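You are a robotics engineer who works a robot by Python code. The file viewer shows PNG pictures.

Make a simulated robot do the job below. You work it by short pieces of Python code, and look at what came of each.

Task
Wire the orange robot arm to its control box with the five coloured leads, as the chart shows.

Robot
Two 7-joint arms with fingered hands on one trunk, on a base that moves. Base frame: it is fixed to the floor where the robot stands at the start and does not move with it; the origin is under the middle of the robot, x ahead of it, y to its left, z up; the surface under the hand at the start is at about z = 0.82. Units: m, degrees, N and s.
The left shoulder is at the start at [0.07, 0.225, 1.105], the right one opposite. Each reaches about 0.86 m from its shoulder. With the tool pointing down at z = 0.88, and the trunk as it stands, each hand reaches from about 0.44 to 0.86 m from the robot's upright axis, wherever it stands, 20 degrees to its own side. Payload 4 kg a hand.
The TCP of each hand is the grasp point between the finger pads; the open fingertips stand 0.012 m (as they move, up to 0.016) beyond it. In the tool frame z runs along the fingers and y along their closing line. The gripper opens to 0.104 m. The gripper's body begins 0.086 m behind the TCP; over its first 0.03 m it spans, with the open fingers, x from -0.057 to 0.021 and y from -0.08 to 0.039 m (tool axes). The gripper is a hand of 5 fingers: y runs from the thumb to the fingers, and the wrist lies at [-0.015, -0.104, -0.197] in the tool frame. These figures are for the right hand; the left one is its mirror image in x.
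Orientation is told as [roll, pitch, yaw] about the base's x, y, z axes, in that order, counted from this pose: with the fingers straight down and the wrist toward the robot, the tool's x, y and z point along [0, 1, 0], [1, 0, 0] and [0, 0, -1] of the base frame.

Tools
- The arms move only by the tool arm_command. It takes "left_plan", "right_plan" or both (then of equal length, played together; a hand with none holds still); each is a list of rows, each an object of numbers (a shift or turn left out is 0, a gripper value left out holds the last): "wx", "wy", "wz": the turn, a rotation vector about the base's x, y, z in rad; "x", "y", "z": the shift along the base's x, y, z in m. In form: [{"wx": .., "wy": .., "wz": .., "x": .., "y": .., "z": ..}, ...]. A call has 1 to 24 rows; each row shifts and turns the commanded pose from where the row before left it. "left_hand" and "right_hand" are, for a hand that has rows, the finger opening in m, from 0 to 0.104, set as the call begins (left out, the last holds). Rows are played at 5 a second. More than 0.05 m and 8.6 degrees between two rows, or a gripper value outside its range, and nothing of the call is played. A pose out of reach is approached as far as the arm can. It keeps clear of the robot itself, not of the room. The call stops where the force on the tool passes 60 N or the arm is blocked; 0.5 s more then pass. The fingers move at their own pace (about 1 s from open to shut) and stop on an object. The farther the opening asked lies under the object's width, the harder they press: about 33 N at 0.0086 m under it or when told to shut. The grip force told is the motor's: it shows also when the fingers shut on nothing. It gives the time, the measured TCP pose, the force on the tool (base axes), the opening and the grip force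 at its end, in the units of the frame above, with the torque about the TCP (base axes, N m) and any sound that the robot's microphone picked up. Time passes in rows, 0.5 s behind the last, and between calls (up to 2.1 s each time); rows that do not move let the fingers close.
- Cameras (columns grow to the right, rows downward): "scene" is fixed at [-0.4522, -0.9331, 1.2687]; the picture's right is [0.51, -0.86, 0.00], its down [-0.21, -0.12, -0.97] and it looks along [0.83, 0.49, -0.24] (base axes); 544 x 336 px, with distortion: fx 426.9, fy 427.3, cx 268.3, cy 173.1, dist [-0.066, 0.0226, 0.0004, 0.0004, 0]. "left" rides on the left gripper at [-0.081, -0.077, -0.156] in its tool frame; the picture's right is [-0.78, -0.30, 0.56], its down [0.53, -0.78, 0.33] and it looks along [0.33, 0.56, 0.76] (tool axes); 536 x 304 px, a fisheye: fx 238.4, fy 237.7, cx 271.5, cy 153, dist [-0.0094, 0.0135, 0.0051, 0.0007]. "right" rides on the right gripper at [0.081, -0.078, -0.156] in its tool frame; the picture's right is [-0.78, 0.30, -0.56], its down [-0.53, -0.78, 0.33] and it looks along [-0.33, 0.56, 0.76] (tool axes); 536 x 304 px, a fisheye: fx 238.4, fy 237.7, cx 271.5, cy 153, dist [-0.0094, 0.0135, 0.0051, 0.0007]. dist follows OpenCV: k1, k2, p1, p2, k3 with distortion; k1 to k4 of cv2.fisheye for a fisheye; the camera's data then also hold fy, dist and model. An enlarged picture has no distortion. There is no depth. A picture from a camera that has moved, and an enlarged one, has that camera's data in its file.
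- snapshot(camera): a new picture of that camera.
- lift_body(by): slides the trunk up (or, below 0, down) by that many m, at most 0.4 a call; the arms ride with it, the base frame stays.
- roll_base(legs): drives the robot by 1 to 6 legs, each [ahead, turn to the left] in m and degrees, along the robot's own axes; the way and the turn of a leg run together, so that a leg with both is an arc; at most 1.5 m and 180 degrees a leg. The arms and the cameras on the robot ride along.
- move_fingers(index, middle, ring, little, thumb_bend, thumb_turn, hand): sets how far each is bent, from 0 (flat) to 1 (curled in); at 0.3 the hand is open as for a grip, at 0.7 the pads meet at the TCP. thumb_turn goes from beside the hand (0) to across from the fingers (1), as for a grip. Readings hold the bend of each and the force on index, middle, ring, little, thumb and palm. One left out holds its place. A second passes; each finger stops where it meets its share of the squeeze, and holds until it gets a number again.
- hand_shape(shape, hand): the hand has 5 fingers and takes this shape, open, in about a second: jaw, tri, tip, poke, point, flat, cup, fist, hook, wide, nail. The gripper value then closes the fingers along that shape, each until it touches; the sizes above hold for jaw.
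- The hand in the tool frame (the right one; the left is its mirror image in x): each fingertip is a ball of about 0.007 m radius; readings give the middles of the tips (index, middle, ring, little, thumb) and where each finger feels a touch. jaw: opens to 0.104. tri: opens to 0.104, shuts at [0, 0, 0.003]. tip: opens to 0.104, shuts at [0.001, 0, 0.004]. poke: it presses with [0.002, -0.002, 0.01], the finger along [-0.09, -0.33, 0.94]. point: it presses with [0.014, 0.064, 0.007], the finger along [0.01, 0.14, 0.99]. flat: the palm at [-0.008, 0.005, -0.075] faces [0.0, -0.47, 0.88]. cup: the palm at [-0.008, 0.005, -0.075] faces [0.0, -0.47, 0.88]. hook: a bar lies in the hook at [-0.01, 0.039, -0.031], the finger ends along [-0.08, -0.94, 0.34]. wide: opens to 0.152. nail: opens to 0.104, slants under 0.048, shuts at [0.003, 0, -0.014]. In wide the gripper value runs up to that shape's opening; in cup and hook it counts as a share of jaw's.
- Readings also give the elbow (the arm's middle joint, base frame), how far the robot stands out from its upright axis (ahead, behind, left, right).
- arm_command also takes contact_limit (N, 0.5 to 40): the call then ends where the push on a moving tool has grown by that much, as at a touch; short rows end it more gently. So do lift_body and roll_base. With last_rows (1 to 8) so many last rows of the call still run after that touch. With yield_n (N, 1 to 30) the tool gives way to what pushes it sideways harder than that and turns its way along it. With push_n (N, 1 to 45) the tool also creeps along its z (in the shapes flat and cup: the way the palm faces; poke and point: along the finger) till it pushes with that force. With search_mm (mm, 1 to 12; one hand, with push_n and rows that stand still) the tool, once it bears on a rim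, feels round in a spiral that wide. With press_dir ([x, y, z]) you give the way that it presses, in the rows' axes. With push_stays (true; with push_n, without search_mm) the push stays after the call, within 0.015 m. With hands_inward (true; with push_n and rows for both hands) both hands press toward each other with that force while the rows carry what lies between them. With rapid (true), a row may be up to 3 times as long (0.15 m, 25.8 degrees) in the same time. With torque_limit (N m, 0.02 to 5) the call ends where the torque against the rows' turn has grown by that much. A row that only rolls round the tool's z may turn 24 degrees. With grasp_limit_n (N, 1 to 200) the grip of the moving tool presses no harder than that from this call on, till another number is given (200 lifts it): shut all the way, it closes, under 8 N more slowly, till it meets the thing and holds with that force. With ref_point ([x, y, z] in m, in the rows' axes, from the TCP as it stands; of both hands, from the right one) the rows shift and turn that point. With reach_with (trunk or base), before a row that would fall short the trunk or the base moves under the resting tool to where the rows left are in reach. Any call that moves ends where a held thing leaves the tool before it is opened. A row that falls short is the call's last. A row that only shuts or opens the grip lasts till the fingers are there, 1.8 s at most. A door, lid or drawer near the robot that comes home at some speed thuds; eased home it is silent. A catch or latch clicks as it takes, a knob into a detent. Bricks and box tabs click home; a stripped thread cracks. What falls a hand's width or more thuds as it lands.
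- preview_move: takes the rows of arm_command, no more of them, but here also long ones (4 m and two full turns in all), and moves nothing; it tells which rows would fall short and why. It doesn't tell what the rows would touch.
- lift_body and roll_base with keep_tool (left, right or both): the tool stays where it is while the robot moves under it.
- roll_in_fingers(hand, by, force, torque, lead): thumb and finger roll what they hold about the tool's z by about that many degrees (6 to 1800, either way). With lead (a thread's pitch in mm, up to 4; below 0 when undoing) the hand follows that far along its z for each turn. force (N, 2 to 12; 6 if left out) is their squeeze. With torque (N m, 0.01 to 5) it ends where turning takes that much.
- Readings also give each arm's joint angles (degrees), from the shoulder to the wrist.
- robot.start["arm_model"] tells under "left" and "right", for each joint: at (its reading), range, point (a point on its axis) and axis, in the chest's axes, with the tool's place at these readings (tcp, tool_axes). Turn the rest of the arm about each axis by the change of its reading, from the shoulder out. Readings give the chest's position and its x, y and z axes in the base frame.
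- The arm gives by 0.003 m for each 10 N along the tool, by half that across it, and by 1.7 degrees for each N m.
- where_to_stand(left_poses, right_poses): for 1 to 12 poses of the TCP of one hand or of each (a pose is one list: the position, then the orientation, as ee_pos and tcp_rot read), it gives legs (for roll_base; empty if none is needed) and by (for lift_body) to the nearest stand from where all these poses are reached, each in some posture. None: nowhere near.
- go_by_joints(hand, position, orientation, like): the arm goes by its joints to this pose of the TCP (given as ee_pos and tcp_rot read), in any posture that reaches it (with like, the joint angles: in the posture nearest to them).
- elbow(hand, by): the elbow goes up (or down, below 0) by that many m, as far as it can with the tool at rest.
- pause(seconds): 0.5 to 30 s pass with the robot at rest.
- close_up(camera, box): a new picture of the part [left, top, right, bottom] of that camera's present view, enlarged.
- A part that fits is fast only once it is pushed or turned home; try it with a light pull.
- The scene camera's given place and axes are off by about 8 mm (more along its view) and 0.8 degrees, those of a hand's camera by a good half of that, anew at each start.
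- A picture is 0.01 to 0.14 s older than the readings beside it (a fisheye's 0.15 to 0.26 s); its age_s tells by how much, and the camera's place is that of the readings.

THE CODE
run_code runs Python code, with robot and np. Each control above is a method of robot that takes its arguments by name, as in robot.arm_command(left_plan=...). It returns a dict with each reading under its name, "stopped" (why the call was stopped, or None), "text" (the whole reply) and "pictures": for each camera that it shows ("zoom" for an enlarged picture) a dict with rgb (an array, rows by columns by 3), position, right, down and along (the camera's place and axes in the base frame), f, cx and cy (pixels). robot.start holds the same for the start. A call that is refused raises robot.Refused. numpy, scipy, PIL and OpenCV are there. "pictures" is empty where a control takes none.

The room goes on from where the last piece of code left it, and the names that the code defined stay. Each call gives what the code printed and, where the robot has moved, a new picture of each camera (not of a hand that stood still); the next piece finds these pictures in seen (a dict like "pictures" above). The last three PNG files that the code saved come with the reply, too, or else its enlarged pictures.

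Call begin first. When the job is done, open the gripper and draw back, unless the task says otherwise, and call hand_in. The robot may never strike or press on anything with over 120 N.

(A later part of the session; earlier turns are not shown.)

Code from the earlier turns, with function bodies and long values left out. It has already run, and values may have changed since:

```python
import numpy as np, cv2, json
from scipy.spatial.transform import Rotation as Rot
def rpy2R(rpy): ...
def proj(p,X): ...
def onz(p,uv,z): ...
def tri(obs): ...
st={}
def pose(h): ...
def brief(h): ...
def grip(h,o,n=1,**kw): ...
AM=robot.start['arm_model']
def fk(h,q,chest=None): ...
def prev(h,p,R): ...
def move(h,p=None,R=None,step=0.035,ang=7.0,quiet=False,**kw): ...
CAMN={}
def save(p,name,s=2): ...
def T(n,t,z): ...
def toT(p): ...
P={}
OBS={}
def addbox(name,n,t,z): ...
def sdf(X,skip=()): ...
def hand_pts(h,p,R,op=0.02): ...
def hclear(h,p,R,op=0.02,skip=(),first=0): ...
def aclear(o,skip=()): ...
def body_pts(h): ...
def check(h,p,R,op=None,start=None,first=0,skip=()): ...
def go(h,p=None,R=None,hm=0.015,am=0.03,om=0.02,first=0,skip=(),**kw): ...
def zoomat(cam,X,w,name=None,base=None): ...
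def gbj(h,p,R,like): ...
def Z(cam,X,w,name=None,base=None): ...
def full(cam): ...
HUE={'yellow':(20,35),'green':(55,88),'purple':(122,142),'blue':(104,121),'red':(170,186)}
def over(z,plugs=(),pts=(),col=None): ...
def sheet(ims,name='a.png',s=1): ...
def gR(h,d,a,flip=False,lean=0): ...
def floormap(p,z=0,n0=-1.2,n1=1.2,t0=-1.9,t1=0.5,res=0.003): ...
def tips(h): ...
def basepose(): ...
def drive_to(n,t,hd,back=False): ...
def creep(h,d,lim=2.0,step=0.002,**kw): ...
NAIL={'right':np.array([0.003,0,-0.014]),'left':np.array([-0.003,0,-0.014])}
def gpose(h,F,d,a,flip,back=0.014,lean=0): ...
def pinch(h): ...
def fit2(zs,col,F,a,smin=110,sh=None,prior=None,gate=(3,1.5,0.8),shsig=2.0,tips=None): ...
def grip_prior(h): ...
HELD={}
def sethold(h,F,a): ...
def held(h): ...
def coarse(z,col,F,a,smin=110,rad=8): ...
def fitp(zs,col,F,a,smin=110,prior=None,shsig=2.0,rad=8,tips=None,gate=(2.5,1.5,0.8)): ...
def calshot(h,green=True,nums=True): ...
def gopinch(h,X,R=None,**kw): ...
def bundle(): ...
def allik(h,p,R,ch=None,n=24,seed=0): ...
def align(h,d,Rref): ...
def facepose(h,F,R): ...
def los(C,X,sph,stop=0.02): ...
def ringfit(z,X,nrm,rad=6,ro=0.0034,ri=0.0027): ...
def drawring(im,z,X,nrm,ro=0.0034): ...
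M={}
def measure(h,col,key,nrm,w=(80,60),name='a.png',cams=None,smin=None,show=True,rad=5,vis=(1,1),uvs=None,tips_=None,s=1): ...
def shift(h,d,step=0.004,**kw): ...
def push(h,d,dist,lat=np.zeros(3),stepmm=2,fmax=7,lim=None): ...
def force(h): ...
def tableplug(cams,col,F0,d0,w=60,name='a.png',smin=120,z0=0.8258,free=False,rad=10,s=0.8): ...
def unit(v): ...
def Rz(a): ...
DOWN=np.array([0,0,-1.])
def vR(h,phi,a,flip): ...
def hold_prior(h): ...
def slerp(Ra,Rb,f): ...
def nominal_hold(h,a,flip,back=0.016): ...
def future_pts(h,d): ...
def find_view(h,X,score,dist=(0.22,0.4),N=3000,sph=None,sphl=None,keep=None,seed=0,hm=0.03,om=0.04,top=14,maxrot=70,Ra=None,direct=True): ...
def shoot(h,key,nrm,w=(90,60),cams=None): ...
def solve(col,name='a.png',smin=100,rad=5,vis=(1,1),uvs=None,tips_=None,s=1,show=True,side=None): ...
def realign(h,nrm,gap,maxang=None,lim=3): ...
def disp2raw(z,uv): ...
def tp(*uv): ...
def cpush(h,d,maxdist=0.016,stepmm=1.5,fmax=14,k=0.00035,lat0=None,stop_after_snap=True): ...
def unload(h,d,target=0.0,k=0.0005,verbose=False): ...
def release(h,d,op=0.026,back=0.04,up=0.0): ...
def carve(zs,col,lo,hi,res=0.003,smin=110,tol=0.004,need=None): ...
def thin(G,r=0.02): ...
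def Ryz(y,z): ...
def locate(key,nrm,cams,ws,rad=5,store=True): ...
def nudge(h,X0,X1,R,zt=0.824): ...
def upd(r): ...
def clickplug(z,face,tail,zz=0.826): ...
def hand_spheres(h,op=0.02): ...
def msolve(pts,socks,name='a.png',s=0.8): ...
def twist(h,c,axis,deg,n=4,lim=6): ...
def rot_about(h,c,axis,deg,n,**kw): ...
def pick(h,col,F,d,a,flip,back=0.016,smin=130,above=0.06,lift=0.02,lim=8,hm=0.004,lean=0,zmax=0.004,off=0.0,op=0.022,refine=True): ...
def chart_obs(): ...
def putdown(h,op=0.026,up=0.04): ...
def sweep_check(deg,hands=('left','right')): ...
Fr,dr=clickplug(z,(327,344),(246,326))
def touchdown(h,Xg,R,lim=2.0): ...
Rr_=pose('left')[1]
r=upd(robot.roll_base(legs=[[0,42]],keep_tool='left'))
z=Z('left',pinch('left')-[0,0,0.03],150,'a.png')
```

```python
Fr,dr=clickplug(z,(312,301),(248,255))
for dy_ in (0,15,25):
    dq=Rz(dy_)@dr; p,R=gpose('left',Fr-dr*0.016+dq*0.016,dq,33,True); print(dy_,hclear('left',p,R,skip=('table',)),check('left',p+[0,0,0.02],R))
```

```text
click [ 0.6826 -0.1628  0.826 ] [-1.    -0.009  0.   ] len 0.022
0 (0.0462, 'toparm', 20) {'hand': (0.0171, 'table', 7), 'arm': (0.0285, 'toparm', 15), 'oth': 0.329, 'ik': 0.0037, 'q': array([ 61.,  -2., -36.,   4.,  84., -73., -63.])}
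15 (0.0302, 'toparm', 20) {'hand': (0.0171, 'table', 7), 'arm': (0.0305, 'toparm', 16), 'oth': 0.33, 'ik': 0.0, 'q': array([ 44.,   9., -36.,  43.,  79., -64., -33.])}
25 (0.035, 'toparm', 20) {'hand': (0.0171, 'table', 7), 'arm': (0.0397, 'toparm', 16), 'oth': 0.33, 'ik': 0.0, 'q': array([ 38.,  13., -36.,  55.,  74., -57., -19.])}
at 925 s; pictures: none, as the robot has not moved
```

```python
import inspect
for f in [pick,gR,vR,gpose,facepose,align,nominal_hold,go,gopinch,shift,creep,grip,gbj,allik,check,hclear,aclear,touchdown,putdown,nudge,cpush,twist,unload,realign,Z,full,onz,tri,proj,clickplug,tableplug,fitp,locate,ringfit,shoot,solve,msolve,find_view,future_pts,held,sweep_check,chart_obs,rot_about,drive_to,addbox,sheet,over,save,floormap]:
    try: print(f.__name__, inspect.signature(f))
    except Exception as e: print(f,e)
print(list(OBS.keys()))
print(P)
brief()
```

```text
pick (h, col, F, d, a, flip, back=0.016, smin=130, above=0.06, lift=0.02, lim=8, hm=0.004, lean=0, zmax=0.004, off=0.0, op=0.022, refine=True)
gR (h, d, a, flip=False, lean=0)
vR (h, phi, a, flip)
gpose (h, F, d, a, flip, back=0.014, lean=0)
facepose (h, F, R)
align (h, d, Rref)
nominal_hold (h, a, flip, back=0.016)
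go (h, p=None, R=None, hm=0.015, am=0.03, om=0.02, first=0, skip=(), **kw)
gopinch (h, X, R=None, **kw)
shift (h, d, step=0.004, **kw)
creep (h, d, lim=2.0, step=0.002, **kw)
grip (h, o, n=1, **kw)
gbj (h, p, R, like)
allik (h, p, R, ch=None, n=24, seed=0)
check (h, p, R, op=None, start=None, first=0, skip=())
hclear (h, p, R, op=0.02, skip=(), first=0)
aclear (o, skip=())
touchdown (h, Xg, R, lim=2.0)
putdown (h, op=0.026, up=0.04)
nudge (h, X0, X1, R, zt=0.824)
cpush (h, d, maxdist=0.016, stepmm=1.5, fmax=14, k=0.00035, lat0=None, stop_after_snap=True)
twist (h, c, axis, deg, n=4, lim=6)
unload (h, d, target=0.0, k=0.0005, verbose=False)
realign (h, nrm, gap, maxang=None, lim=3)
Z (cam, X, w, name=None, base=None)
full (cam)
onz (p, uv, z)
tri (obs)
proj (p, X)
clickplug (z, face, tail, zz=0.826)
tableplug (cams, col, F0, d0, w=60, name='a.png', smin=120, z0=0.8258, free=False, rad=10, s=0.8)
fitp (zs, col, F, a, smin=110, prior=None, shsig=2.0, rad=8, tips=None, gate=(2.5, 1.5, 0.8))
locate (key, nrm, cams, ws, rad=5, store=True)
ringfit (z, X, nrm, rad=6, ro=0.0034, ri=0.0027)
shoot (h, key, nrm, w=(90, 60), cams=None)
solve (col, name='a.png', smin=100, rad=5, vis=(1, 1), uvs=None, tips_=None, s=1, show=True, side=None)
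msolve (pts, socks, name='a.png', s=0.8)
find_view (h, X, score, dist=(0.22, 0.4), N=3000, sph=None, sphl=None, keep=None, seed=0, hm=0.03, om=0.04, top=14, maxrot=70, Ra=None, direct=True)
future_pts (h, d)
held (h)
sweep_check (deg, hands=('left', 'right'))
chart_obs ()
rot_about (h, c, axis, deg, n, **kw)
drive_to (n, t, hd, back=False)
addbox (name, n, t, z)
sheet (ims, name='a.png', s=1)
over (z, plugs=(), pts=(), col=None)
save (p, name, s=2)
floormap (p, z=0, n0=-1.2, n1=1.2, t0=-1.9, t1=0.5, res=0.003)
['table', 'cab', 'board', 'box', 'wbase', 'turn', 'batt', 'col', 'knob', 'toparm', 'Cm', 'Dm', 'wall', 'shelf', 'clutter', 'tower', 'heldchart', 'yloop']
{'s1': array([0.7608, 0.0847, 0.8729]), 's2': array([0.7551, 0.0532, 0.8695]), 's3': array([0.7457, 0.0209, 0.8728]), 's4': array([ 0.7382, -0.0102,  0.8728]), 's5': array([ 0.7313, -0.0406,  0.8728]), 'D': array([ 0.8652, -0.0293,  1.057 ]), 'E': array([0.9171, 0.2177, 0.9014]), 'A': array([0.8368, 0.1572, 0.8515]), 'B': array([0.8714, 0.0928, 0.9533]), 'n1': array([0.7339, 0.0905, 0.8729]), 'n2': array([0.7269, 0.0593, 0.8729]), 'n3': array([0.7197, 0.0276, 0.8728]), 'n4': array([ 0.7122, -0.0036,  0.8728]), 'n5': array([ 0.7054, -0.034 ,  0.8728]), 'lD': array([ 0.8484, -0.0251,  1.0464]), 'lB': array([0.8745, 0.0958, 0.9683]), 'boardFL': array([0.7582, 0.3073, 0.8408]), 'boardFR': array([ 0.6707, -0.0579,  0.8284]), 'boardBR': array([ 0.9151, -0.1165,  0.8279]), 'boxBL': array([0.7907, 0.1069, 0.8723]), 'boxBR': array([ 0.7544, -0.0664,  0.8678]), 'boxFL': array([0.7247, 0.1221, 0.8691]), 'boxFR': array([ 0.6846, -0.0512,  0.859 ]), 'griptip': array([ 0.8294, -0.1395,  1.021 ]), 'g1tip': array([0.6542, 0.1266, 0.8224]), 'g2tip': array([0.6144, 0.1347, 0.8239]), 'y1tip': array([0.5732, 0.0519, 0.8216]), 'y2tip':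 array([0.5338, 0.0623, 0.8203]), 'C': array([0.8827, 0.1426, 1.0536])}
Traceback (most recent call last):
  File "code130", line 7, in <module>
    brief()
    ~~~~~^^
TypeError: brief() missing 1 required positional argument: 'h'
at 925 s; pictures: none, as the robot has not moved
```

```python
for c in ['scene','left','right']:
    p=full(c); save(p,c+'.png',2)
brief('left'); brief('right')
print(basepose())
```

```text
left p [0.6466, -0.3148, 0.8457] r [-32.6, -0.1, -47.6] F [-0.2, 0.0, 0.0] op 0.0258 gf 0.1 ff [0.1, 0.0, 0.0, 0.1, 0.0, 0.0] stop None
right p [0.3354, -0.5785, 1.1524] r [0.5, 16.0, -40.6] F [0.6, 0.3, -2.4] op 0.0001 gf 25.2 ff [18.1, 0.8, 3.5, 0.7, 22.4, 0.0] stop None
(array([0.1613, 0.1025]), np.float64(-30.2))
at 925 s; pictures: scene.png, left.png, right.png
```

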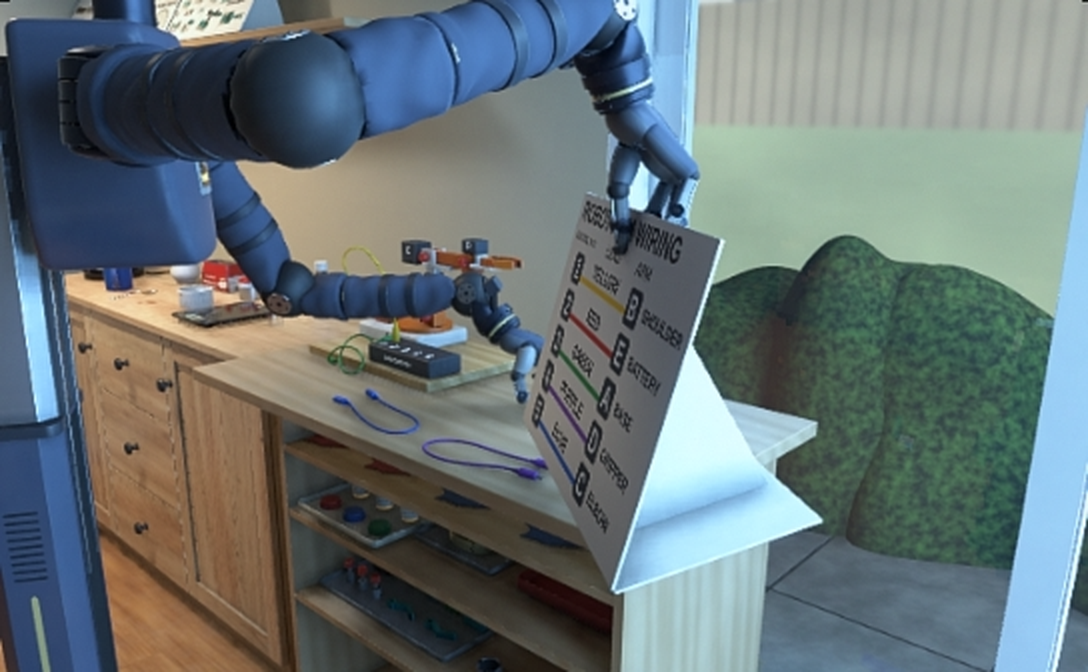

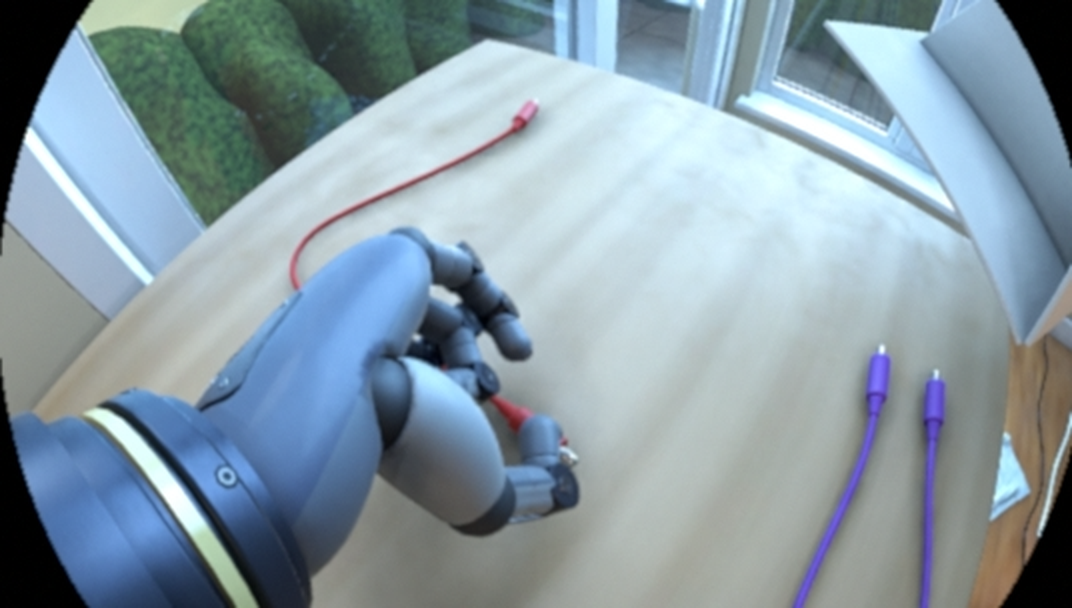

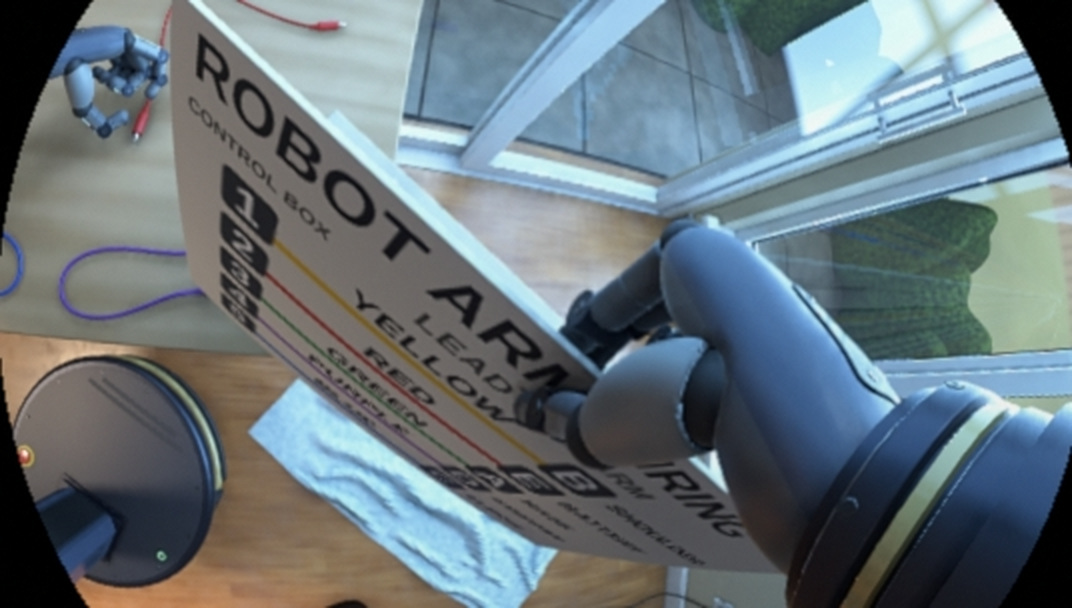

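```python
print(toT(Fr),toT(dr))
zl=Z('left',Fr-dr*0.013,90); zr=Z('right',Fr-dr*0.013,60)
sheet([over(zl,[(Fr,dr)]),over(zr,[(Fr,dr)])],'a.png',1)
```

```text
[ 0.6826 -0.1628  0.826 ] [-1.    -0.009  0.   ]
at 925 s; pictures: a.png
```

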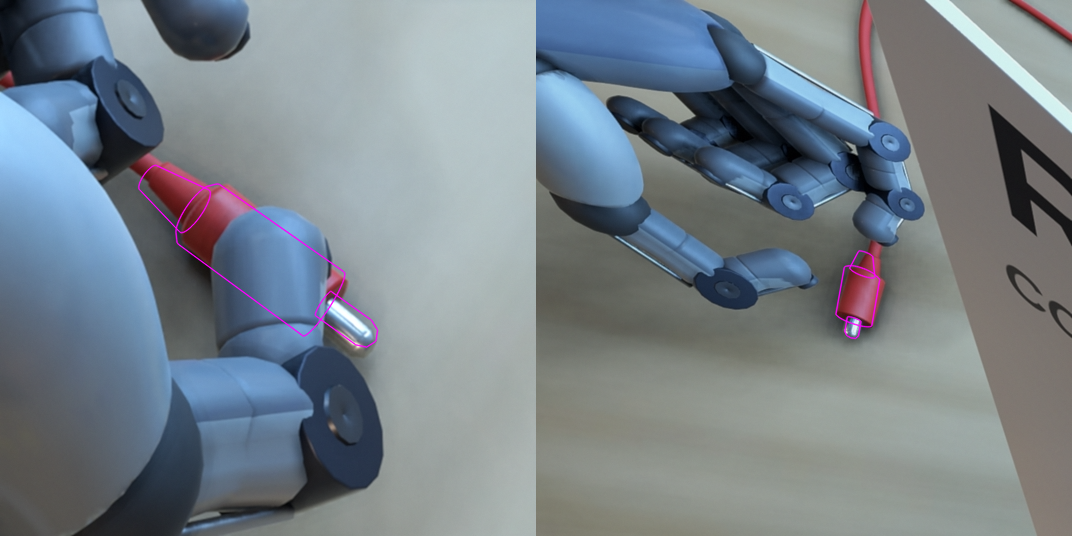

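```python
Fr,dr=tableplug(['right','left'],'red',Fr,dr,w=70,smin=90)
dr=unit([dr[0],dr[1],0])
for rot in [10,15,20,25,30,35,40]:
    dq=Rz(rot)@dr; R=gR('left',dq,33,True); X=Fr-dr*0.016
    c=check('left',X+[0,0,0.002]-R@NAIL['left'],R,first=7)
    print(rot,toT(dq),c, prev('left',X+[0,0,0.002]-R@NAIL['left'],R)[:30])
```

```text
red F [ 0.683  -0.1629  0.8259] a [-0.998   0.0628  0.0073] n [59, 160] sh [[0.1 1.3]]
10 [-0.9938 -0.1114  0.    ] {'hand': (-0.001, 'table', 7), 'arm': (0.0298, 'toparm', 15), 'oth': 0.33, 'ik': 0.0011, 'q': array([ 58.,  -1., -34.,   7.,  84., -68., -59.])} every row is in reach
left fin
15 [-0.9803 -0.1976  0.    ] {'hand': (-0.001, 'table', 7), 'arm': (0.0304, 'toparm', 15), 'oth': 0.33, 'ik': 0.0002, 'q': array([ 49.,   5., -35.,  28.,  82., -65., -45.])} every row is in reach
left fin
20 [-0.9593 -0.2823  0.    ] {'hand': (-0.001, 'table', 7), 'arm': (0.0327, 'toparm', 16), 'oth': 0.33, 'ik': 0.0001, 'q': array([ 45.,   8., -35.,  37.,  80., -62., -37.])} every row is in reach
left fin
25 [-0.9311 -0.3648  0.    ] {'hand': (-0.001, 'table', 7), 'arm': (0.0359, 'toparm', 16), 'oth': 0.33, 'ik': 0.0, 'q': array([ 41.,  10., -36.,  44.,  77., -58., -30.])} every row is in reach
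left fin
30 [-0.8957 -0.4446  0.    ] {'hand': (-0.001, 'table', 7), 'arm': (0.0421, 'toparm', 16), 'oth': 0.33, 'ik': 0.0, 'q': array([ 38.,  11., -36.,  50.,  75., -55., -22.])} every row is in reach
left fin
35 [-0.8536 -0.521   0.    ] {'hand': (-0.001, 'table', 7), 'arm': (0.0508, 'toparm', 16), 'oth': 0.33, 'ik': 0.0, 'q': array([ 36.,  13., -36.,  55.,  71., -51., -15.])} every row is in reach
left fin
40 [-0.8049 -0.5934  0.    ] {'hand': (-0.001, 'table', 7), 'arm': (0.0611, 'toparm', 16), 'oth': 0.33, 'ik': 0.0, 'q': array([ 34.,  14., -36.,  60.,  67., -48.,  -7.])} every row is in reach
left fin
at 925 s; pictures: scene, a.png
```

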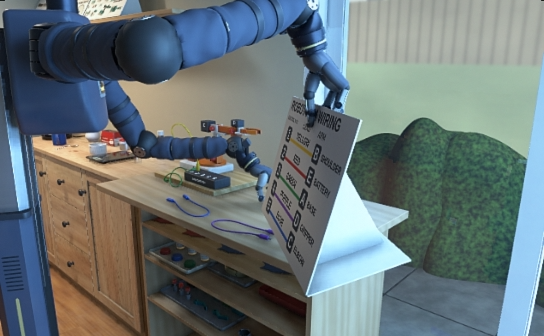

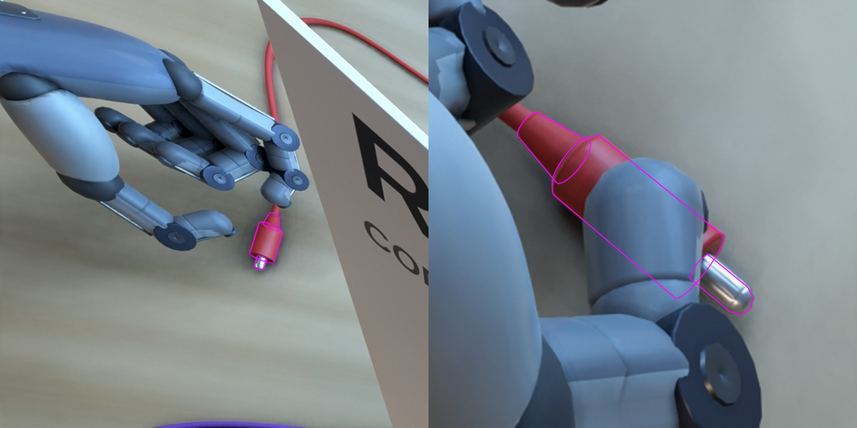

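```python
dq=Rz(25)@dr
ok=pick('left','red',Fr-dr*0.016+dq*0.016,dq,33,True,smin=90,above=0.035,op=0.026,refine=False,lift=0.02)
print(ok); brief('left')
```

```text
refined [ 5.4  2.2 -0.1] [-0.9462 -0.3234 -0.0095] [121] arm (0.0339, 'toparm', 16)
refinement not used
STOPPED stopped in row 6 (left hand): the force on the tool changed by as much as was asked; the commanded pose now lies on the row's line, as far along as the tool got
tips z [0.8292, 0.831] pinch [ 0.7012 -0.163   0.8299] [0.0, 0.0, 0.0, 0.1, 0.0, 0.0] None
too high, not closing
False
left p [0.6459, -0.3083, 0.8165] r [-32.7, 0.0, -80.9] F [-1.0, 0.3, 1.1] op 0.0257 gf 0.0 ff [0.0, 0.0, 0.0, 0.1, 0.0, 0.0] stop stopped in row 6 (left hand): the force on the tool changed by as much as was asked; the commanded pose now lies on the row's line, as far along as the tool got
at 931 s; pictures: scene, left, a.png
```

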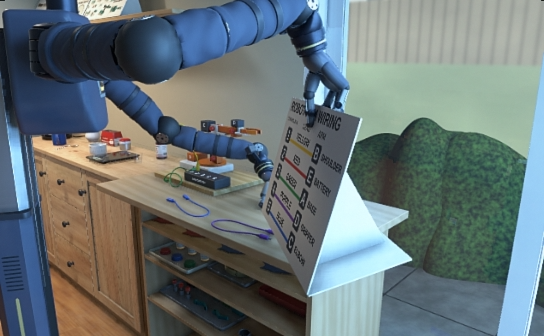

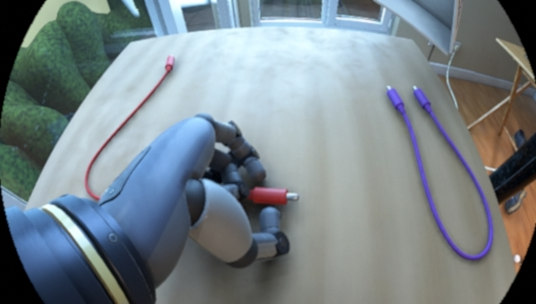

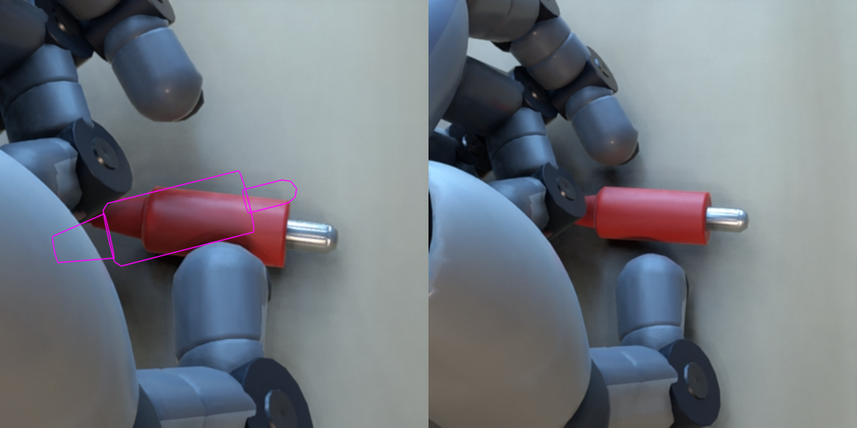

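```python
print(st['text'][:1500] if 'text' in st else '')
print(force('left'))
creep('left',[0,0,-0.002],2.0,0.001); print(force('left'),toT(pinch('left')),st['left_finger forces'],st.get('left_touch'))
p,R=pose('left'); print([np.round(toT(p+R@np.array(f)),4) for f in st['left_fingertips']])
z1=Z('right',pinch('left'),60); z2=Z('scene',T(0.78,-0.05,0.95),120)
sheet([z1['rgb'],z2['rgb']],'a.png',1)
```

```text
[-0.68  0.04  2.27]
[-0.76  0.95  2.64] [ 0.7011 -0.1626  0.8299] [0.0, 0.0, 0.0, 0.1, 0.1, 0.1] None
[array([ 0.7094, -0.1814,  0.8292]), array([ 0.7251, -0.149 ,  0.8526]), array([ 0.7409, -0.1392,  0.8491]), array([ 0.753 , -0.134 ,  0.8503]), array([ 0.6954, -0.1428,  0.831 ])]
at 933 s; pictures: scene, a.png
```

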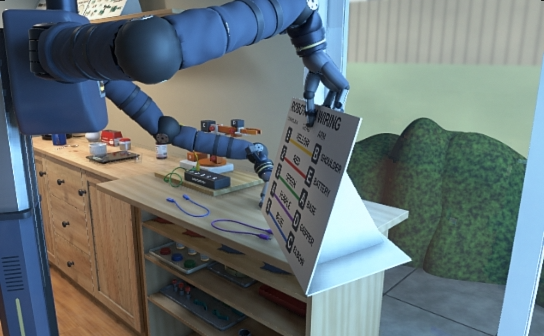

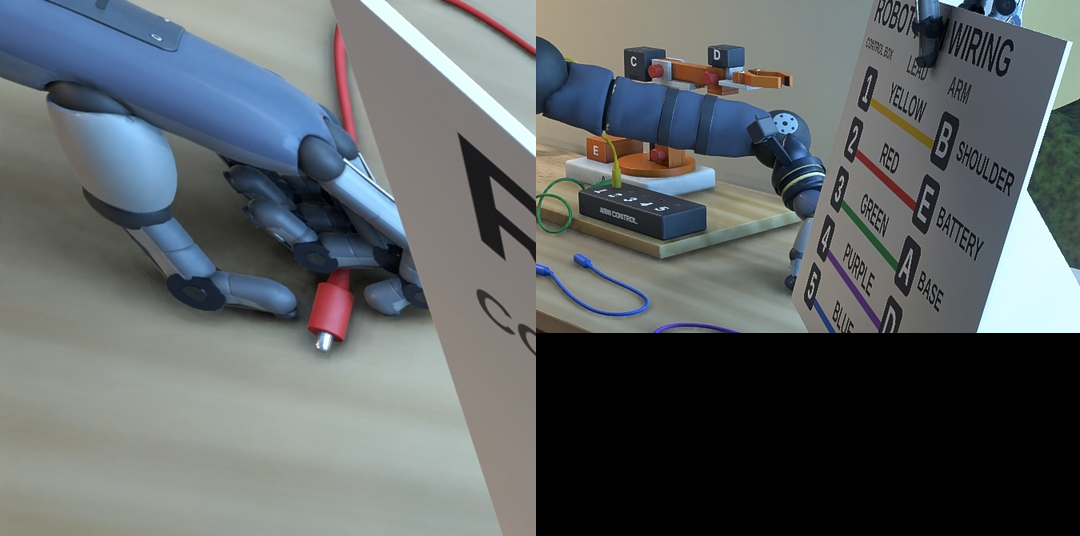

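```python
h='left'
shift(h,[0,0,0.0008],step=0.001)
grip(h,0.0,n=3,grasp_limit_n=8); print(tips(h),st.get(h+'_touch'),st['left_finger forces'])
z0=Z(h,pinch(h),80)
shift(h,[0,0,0.02],step=0.005); upd(robot.pause(seconds=0.5)); print(tips(h))
nominal_hold(h,33,True)
F0,a0=held(h); z1=Z(h,F0-a0*0.013,80); z2=Z('right',F0-a0*0.013,50)
sheet([z0['rgb'],over(z1,[(F0,a0)]),over(z2,[(F0,a0)])],'a.png',0.8)
```

```text
op 0.0060 gf 8.1 idx [-0.0039  0.0079 -0.0135] th [-0.0028 -0.0132 -0.0151] ff [7.5, 0.0, 0.0, 0.1, 6.8, 0.0] [[-0.0016, 0.0031, -0.0141], None, None, None, [-0.0045, -0.0079, -0.0121]] [7.5, 0.0, 0.0, 0.1, 6.8, 0.0]
op 0.0061 gf 7.5 idx [-0.0039  0.0079 -0.0135] th [-0.0028 -0.0132 -0.0151] ff [6.7, 0.0, 0.0, 0.1, 6.2, 0.1]
at 937 s; pictures: scene, left, a.png
```

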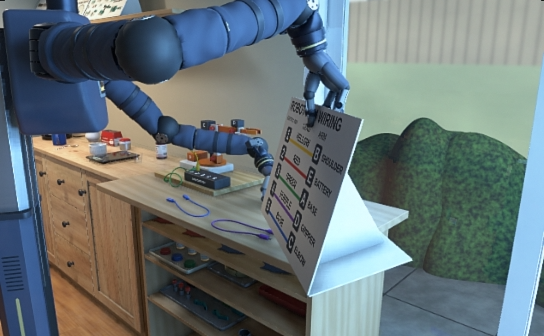

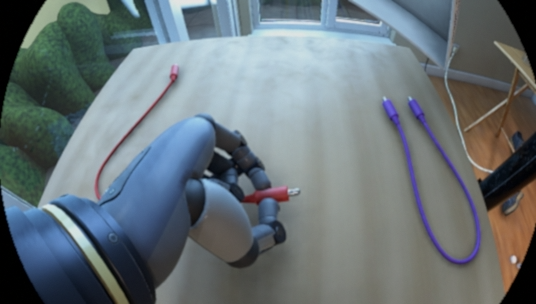

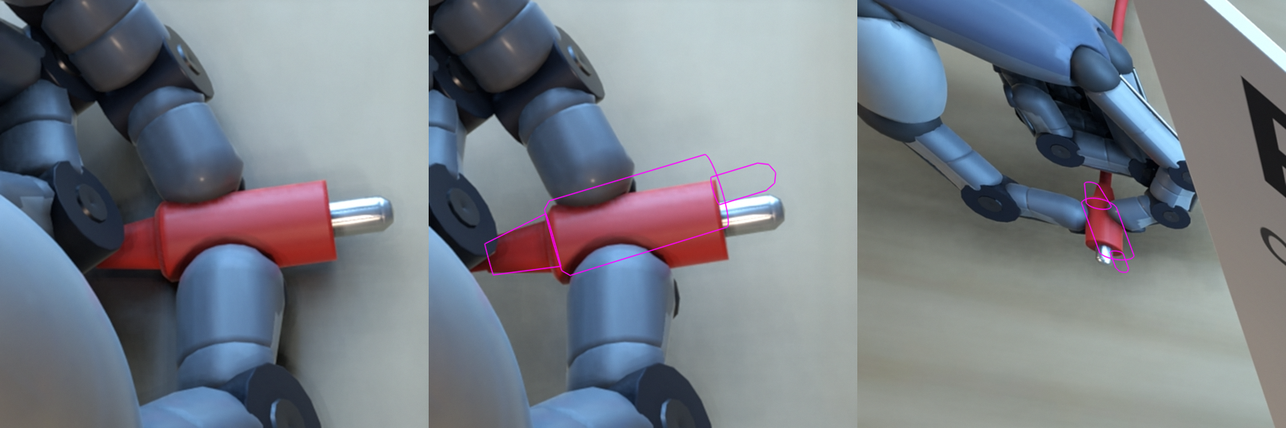

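```python
grip(h,0.0,n=3,grasp_limit_n=19); print(tips(h))
F0,a0=held(h)
F,a=tableplug(['left','right'],'red',F0,a0,w=70,smin=90,free=True)
sethold(h,F,a); print(HELD[h], np.degrees(np.arctan2(HELD[h][1][2],HELD[h][1][0])), np.degrees(np.arcsin(HELD[h][1][1])))
```

```text
op 0.0039 gf 19.4 idx [-0.0034  0.0068 -0.0141] th [-0.0028 -0.0132 -0.0151] ff [17.0, 0.0, 0.0, 0.0, 16.6, 0.0]
red F [ 0.681  -0.1636  0.8455] a [-0.9792 -0.1804  0.0925] n [375, 11] sh [[1.3 0.7]]
held F [-0.0178 -0.0054  0.0001] a [-0.8714 -0.1861  0.4539] tilt 27.0 side -10.7 back 19.9 off [2.6 1.5 5.7]
(array([-0.0178, -0.0054,  0.0001]), array([-0.8714, -0.1861,  0.4539])) 152.4844891572443 -10.724117603810935
at 938 s; pictures: scene, a.png
```

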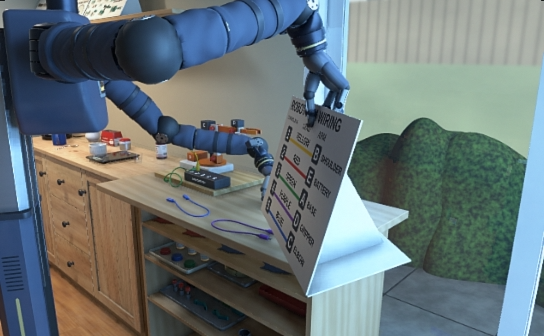

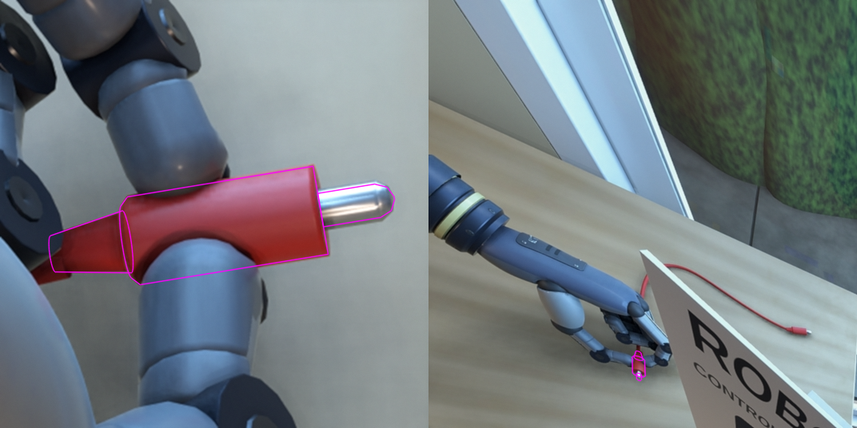

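```python
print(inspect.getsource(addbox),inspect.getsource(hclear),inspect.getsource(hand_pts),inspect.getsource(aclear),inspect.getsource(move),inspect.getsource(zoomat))
P['s2']=T(0.7262,0.2116,0.8727)
addbox('p1',(0.72,0.732),(0.238,0.25),(0.872,0.925))
for phi in [30,40,50,60,70]:
    R=align(h,DOWN,vR(h,phi,HELD_t if False else 27,True)); p=facepose(h,P['s2'],R)
    s=allik(h,p,R,n=10)
    print(phi,hclear(h,p,R,0.012),hclear(h,p,R,0.012,first=7),s[0] if s else None)
```

```text
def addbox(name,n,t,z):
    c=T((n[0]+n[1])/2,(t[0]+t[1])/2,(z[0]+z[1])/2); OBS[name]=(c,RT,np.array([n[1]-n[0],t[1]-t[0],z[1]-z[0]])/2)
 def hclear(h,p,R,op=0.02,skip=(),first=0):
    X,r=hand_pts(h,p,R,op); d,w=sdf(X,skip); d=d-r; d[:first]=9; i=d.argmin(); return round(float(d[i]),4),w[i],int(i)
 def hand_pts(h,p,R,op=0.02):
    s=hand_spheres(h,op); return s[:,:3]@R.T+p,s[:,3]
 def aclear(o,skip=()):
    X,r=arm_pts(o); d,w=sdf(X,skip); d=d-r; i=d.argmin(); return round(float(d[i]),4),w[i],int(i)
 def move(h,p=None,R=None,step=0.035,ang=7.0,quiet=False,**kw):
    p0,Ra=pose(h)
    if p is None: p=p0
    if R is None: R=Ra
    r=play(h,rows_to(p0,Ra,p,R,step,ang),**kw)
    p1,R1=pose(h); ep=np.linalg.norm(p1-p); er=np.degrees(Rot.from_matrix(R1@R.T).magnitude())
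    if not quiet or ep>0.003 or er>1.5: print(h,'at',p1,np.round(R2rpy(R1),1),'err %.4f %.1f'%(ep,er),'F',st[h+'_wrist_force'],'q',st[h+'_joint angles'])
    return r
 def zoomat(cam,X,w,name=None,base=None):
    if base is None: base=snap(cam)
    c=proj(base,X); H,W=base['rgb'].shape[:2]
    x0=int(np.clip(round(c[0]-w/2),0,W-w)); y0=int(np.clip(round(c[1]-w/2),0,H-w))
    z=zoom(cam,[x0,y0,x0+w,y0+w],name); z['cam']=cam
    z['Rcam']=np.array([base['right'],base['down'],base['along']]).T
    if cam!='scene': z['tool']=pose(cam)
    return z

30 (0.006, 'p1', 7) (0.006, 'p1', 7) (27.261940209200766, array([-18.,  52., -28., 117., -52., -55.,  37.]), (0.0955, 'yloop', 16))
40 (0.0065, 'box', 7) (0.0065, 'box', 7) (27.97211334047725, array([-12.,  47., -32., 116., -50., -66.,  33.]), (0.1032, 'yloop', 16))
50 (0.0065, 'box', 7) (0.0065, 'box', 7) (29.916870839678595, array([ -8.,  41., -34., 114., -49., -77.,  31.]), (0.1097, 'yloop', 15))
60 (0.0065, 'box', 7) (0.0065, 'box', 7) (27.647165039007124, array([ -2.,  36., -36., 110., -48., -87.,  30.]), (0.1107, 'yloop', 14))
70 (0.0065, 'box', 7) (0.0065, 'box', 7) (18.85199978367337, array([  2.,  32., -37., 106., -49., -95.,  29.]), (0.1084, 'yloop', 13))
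at 938 s; pictures: none, as the robot has not moved
```

```python
Rins=align(h,DOWN,vR(h,42,27,True))
p0,R0=pose(h)
def chain(h,wps,op=0.012,first=0):
    p,R=pose(h); q=np.array(st[h+'_joint angles'],float)
    for X,R2 in wps:
        p2=X-R2@NAIL[h]; c=check(h,p2,R2,op=op,start=(p,R,q),first=first); print(toT(X),c); p,R,q=p2,R2,c['q']
wps=[(T(0.68,-0.15,0.89),slerp(R0,Rins,0.15)),(T(0.66,-0.08,0.92),slerp(R0,Rins,0.5)),(T(0.69,0.05,0.94),slerp(R0,Rins,0.85)),(T(0.72,0.19,0.94),Rins)]
chain(h,wps)
```

```text
[ 0.68 -0.15  0.89] {'hand': (0.0026, 'table', 7), 'arm': (0.0211, 'toparm', 15), 'oth': 0.326, 'ik': 0.1504, 'q': array([ 65.,  -5., -45.,   2.,  84., -62., -45.])}
[ 0.66 -0.08  0.92] {'hand': (0.0669, 'table', 7), 'arm': (0.07, 'toparm', 14), 'oth': 0.248, 'ik': 0.1923, 'q': array([ 70., -18., -69.,   2.,  48., -62.,  -3.])}
[0.69 0.05 0.94] {'hand': (0.0597, 'box', 7), 'arm': (0.0424, 'table', 16), 'oth': 0.236, 'ik': 0.2293, 'q': array([  49.,  -23., -147.,    2.,   44.,  -80.,   54.])}
[0.72 0.19 0.94] {'hand': (0.0251, 'p1', 7), 'arm': (-0.0126, 'table', 16), 'oth': 0.289, 'ik': 0.2855, 'q': array([  41.,  -23., -147.,    2.,   32.,  -98.,   61.])}
at 938 s; pictures: none, as the robot has not moved
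```

```python
w=Rot.from_matrix(Rins@R0.T).as_rotvec(); print(np.degrees(np.linalg.norm(w)),toT(unit(w)))
print(toT(R0[:,0]),toT(R0[:,1]),toT(R0[:,2])); print(toT(Rins[:,0]),toT(Rins[:,1]),toT(Rins[:,2]))
print(st['left_joint angles'],fk(h,st['left_joint angles'])[0],p0, AM[h]['range'])
print(check(h,p0+[0,0,0.002],R0))
```

```text
99.41891253243561 [ 0.4353 -0.8657  0.2472]
[ 0.7825  0.3045 -0.5432] [ 0.3616 -0.9323 -0.0017] [-0.5069 -0.1951 -0.8396]
[0.2325 0.432  0.8714] [ 0.6581 -0.7296  0.1861] [ 0.7162  0.5302 -0.4539]
[40.9, 10.9, -34.3, 49.3, 75.0, -60.8, -25.5] [ 0.6452 -0.3084  0.8353] [ 0.6467 -0.3068  0.8359] [[-66.0, 170.0], [-23.0, 147.0], [-147.0, 147.0], [2.0, 144.0], [-164.0, 164.0], [-115.0, 115.0], [-172.0, 172.0]]
{'hand': (0.0025, 'table', 7), 'arm': (0.0132, 'toparm', 15), 'oth': 0.33, 'ik': 0.1533, 'q': array([ 44.,  15., -46.,  50.,  85., -56., -24.])}
at 938 s; pictures: none, as the robot has not moved
```

```python
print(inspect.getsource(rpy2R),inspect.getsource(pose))
R0=np.array([[0,1,0],[1,0,0],[0,0,-1.]])
import types
g=globals(); used=set()
def names(co):
    s=set(co.co_names)
    for c in co.co_consts:
        if isinstance(c,types.CodeType): s|=names(c)
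    return s
for k,v in list(g.items()):
    if isinstance(v,types.FunctionType) and v.__globals__ is g: used|=names(v.__code__)
print(sorted(n for n in used if n in g and not isinstance(g[n],(types.FunctionType,types.ModuleType))))
pA,RA=pose(h); print(check(h,pA+[0,0,0.002],RA))
```

```text
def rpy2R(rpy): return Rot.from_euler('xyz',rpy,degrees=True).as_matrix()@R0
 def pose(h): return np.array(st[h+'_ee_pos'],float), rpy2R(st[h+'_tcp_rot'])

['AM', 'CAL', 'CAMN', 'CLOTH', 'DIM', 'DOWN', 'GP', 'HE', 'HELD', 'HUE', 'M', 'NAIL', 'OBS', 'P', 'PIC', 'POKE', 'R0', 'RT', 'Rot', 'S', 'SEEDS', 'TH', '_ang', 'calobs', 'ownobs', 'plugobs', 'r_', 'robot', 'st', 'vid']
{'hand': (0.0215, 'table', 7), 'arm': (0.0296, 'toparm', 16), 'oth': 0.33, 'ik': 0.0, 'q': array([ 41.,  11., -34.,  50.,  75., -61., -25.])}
at 938 s; pictures: none, as the robot has not moved
```

```python
pA,RA=pose(h)
wps=[(T(0.68,-0.16,0.87),slerp(RA,Rins,0.12)),(T(0.67,-0.09,0.92),slerp(RA,Rins,0.5)),(T(0.69,0.05,0.94),slerp(RA,Rins,0.85)),(T(0.72,0.19,0.945),Rins)]
chain(h,wps)
```

```text
[ 0.68 -0.16  0.87] {'hand': (0.0314, 'table', 7), 'arm': (0.0518, 'yloop', 6), 'oth': 0.33, 'ik': 0.0002, 'q': array([ 37.,  17., -41.,  72.,  59., -58.,  -4.])}
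[ 0.67 -0.09  0.92] {'hand': (0.0488, 'table', 7), 'arm': (0.0473, 'yloop', 6), 'oth': 0.33, 'ik': 0.0, 'q': array([ 33.,  25., -52., 105.,  12., -77.,  24.])}
[0.69 0.05 0.94] {'hand': (0.0597, 'box', 7), 'arm': (0.0516, 'yloop', 6), 'oth': 0.33, 'ik': 0.0, 'q': array([ 25.,  39., -62., 120., -23., -91.,  29.])}
[0.72  0.19  0.945] {'hand': (0.0269, 'p1', 7), 'arm': (0.0642, 'yloop', 6), 'oth': 0.33, 'ik': 0.0, 'q': array([ 15.,  60., -63., 124., -36., -87.,  40.])}
at 938 s; pictures: none, as the robot has not moved
```

```python
def run(h,wps,lim=5,hm=0.015,am=0.03,step=0.02):
    for X,R2 in wps:
        r=gopinch(h,X,R2,hm=hm,am=am,step=step,ang=6,contact_limit=lim,quiet=True)
        print(toT(pinch(h)),np.round(toT(np.array(st[h+'_wrist_force'])),1),st[h+'_opening'],st[h+'_grip_force'],st[h+'_joint angles'])
        if r is None or r['stopped']: return False
    return True
print(run(h,wps))
```

```text
[ 0.6789 -0.1615  0.8677] [ 1.  -0.4  0.5] 0.0038 18.7 [36.3, 16.1, -40.3, 71.2, 58.1, -58.2, -5.1]
[ 0.6694 -0.0913  0.922 ] [0.6 0.4 0.2] 0.0037 18.7 [32.2, 24.6, -51.0, 105.6, 11.8, -77.6, 23.5]
[0.6906 0.05   0.9402] [-0.2  0.7 -1. ] 0.0037 18.6 [24.0, 38.6, -60.9, 120.3, -23.6, -91.0, 27.5]
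[0.7209 0.1899 0.9436] [-0.7 -0.7  0.1] 0.0033 19.2 [14.2, 60.1, -62.2, 124.3, -36.9, -86.8, 40.0]
True
at 958 s; pictures: scene, left
```

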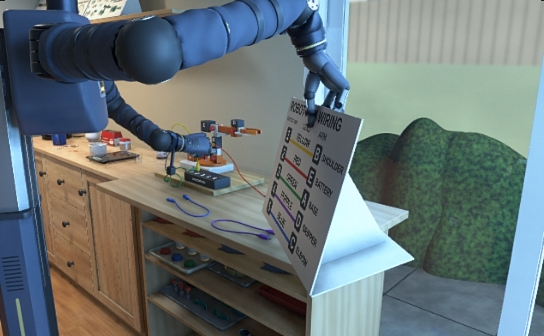

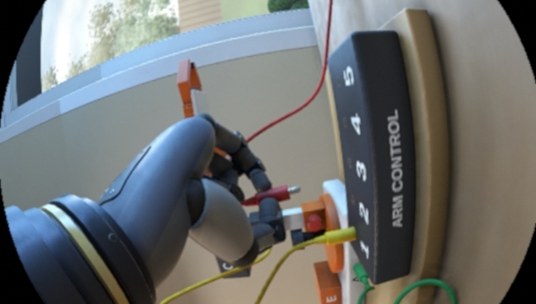

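```python
pI=facepose(h,P['s2'],Rins); X,r=hand_pts(h,pI,Rins,0.012); dd,ww=sdf(X); print([(i,round(float(dd[i]-r[i]),3),ww[i]) for i in range(len(r)) if dd[i]-r[i]<0.035])
print('cam',toT(pI+Rins@CAMN[h][0]))
go(h,facepose(h,P['s2']+[0,0,0.032],Rins),Rins,hm=0.004,step=0.01,contact_limit=3); upd(robot.pause(seconds=0.6))
shoot(h,'s2',DOWN,w=(80,24),cams=['left','scene']); solve('red',smin=80);
```

```text
[(0, 0.016, 'box'), (1, 0.018, 'box'), (2, 0.019, 'box'), (3, 0.027, 'box'), (4, 0.034, 'box'), (5, 0.013, 'box'), (6, 0.011, 'box'), (7, 0.006, 'box'), (8, 0.022, 'box'), (10, 0.028, 'p1'), (11, 0.034, 'box'), (12, 0.026, 'p1'), (14, 0.032, 'p1'), (21, 0.031, 'table')]
cam [0.5527 0.1539 0.8749]
left at [0.7623 0.056  0.922 ] [ 62.5 -10.4 -59.9] err 0.0011 0.4 F [0.3, 0.3, 0.1] q [12.2, 61.3, -62.4, 121.6, -38.1, -84.9, 43.4]
held F [-0.0182 -0.0048 -0.0011] a [-0.8947 -0.085   0.4384] tilt 26.0 side -4.9 back 18.3 off [ 2.1 -0.2  4.2]
ring [9.9, 7.0] dP [-0.6 -0.5  0.7] e [ 0.6 -0.1  0.1 -0.5] n [176, 69] res [ 0.1 -0.  -0.  -0.1]
tip gap 22.7 mm lat [0.  1.3 0. ] a [ 0.0468 -0.0875 -0.9951] ang 5.7
at 960 s; pictures: scene, left, a.png
```

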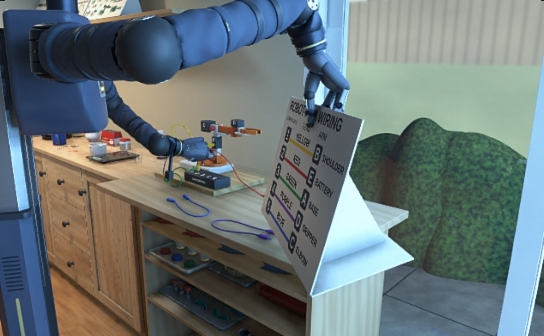

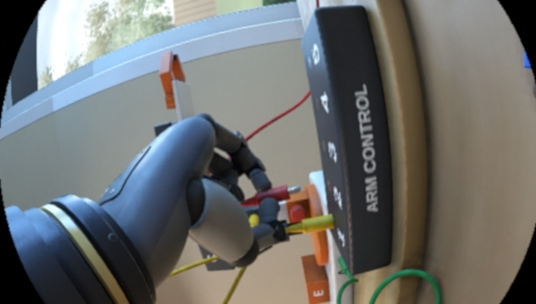

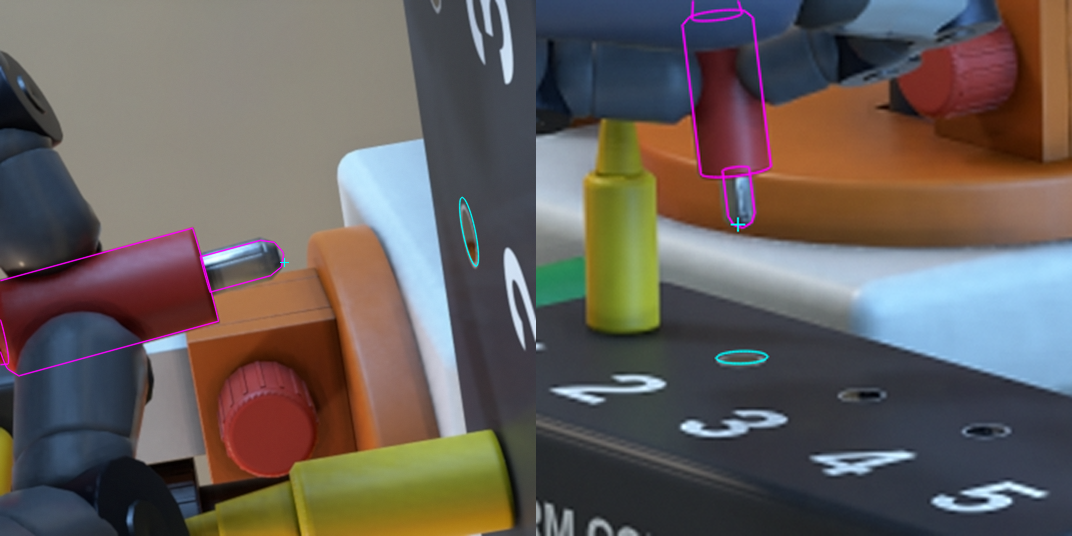

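```python
P['s2']=M['X'].copy()
realign(h,DOWN,0.004); upd(robot.pause(seconds=0.6))
shoot(h,'s2',DOWN,w=(80,24),cams=['left','scene']); solve('red',smin=80,vis=(0,1));
```

```text
clear now/inserted (0.0114, 'p1', 7) (0.0098, 'box', 7)
held F [-0.0169 -0.0046 -0.0012] a [-0.8919 -0.0723  0.4465] tilt 26.5 side -4.1 back 17.2 off [ 2.3 -0.3  4.5]
ring [0, 6.7] dP [0. 0. 0.] e None n [255, 71] res [-0.1  0.   0.   0. ]
tip gap 5.1 mm lat [-1.2 -0.3  0. ] a [ 0.0212 -0.0079 -0.9997] ang 1.3
at 963 s; pictures: scene, left, a.png
```

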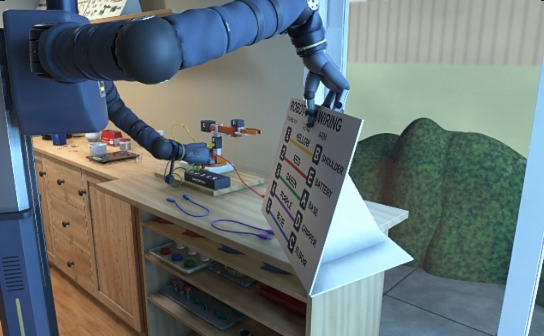

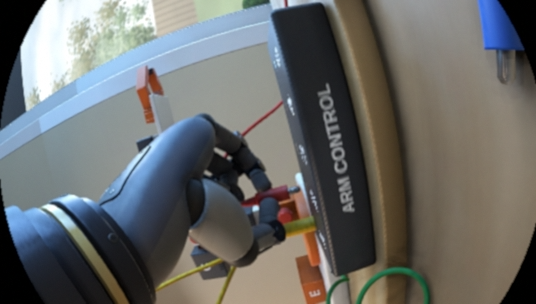

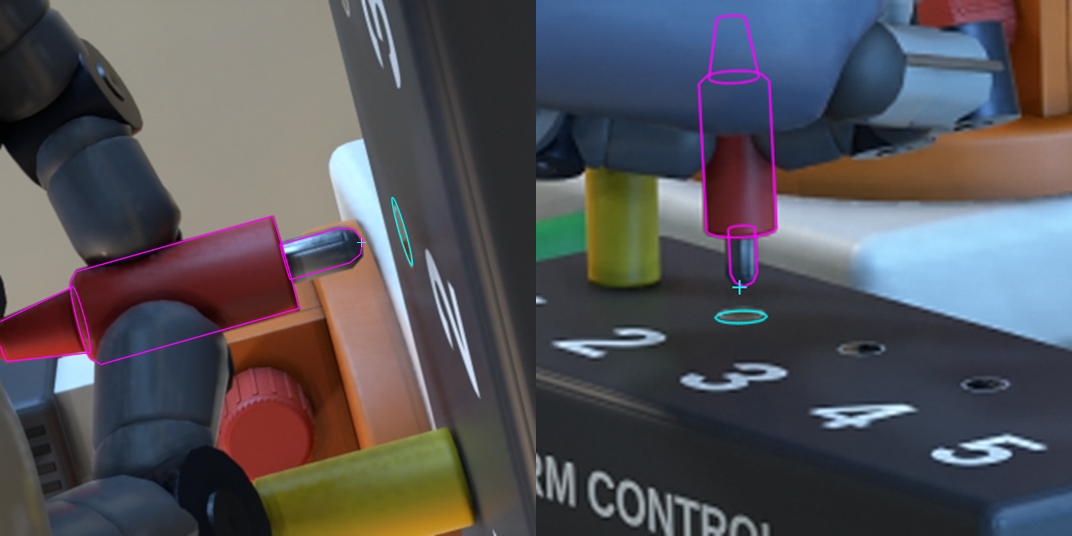

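```python
sn=cpush(h,DOWN,maxdist=0.024,stepmm=1.5,fmax=14,lat0=M['lat']*0.5); print(sn)
```

```text
0.5 mm  F 0.1 lat [-0.1  0.   0. ] gf 19.5 [18.7, 0.0, 0.0, 0.0, 17.5, 0.1]  []
3.6 mm  F -0.5 lat [-0.3 -0.1  0. ] gf 18.7 [18.8, 0.0, 0.0, 0.0, 17.5, 0.1]  []
4.7 mm  F -0.4 lat [-0.2  0.4  0. ] gf 19.0 [18.6, 0.0, 0.0, 0.0, 17.5, 0.0]  []
6.1 mm  F 0.9 lat [0.5 0.7 0. ] gf 18.7 [18.0, 0.0, 0.0, 0.1, 17.3, 0.0]  []
6.7 mm  F 2.0 lat [-0.1  0.8  0. ] gf 18.7 [17.3, 0.0, 0.0, 0.0, 17.5, 0.0]  []
8.3 mm  F 2.8 lat [0.8 0.4 0. ] gf 18.9 [17.4, 0.1, 0.0, 0.0, 16.2, 0.1]  []
8.5 mm  F 4.5 lat [-0.3  1.4  0. ] gf 18.8 [17.2, 0.0, 0.0, 0.0, 17.6, 0.0]  []
10.9 mm  F 5.7 lat [0.1 0.5 0. ] gf 19.2 [17.4, 0.0, 0.0, 0.0, 17.5, 0.0]  []
11.5 mm  F 7.2 lat [-0.9  1.8  0. ] gf 19.2 [17.1, 0.1, 0.0, 0.0, 18.8, 0.0]  []
12.2 mm  F 9.2 lat [0.7 1.  0. ] gf 19.0 [18.0, 0.1, 0.0, 0.0, 17.8, 0.1]  []
13.8 mm  F 7.7 lat [-0.5  0.9  0. ] gf 18.6 [17.6, 0.0, 0.1, 0.0, 18.5, 0.0]  []
16.1 mm  F 7.7 lat [-0.2  0.8  0. ] gf 18.8 [18.0, 0.0, 0.0, 0.0, 18.7, 0.1]  ['heard: snap']
16.3 mm  F 10.5 lat [-0.2  1.7  0. ] gf 19.2 [18.7, 0.0, 0.0, 0.0, 19.0, 0.1]  []
16.5 mm  F 13.5 lat [-0.3  0.   0. ] gf 18.8 [19.6, 0.0, 0.0, 0.0, 19.4, 0.0]  []
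16.2 mm  F 14.4 lat [-0.9  0.6  0. ] gf 19.0 [20.5, 0.0, 0.0, 0.0, 19.9, 0.0]  []
True
at 983 s; pictures: scene, left
```

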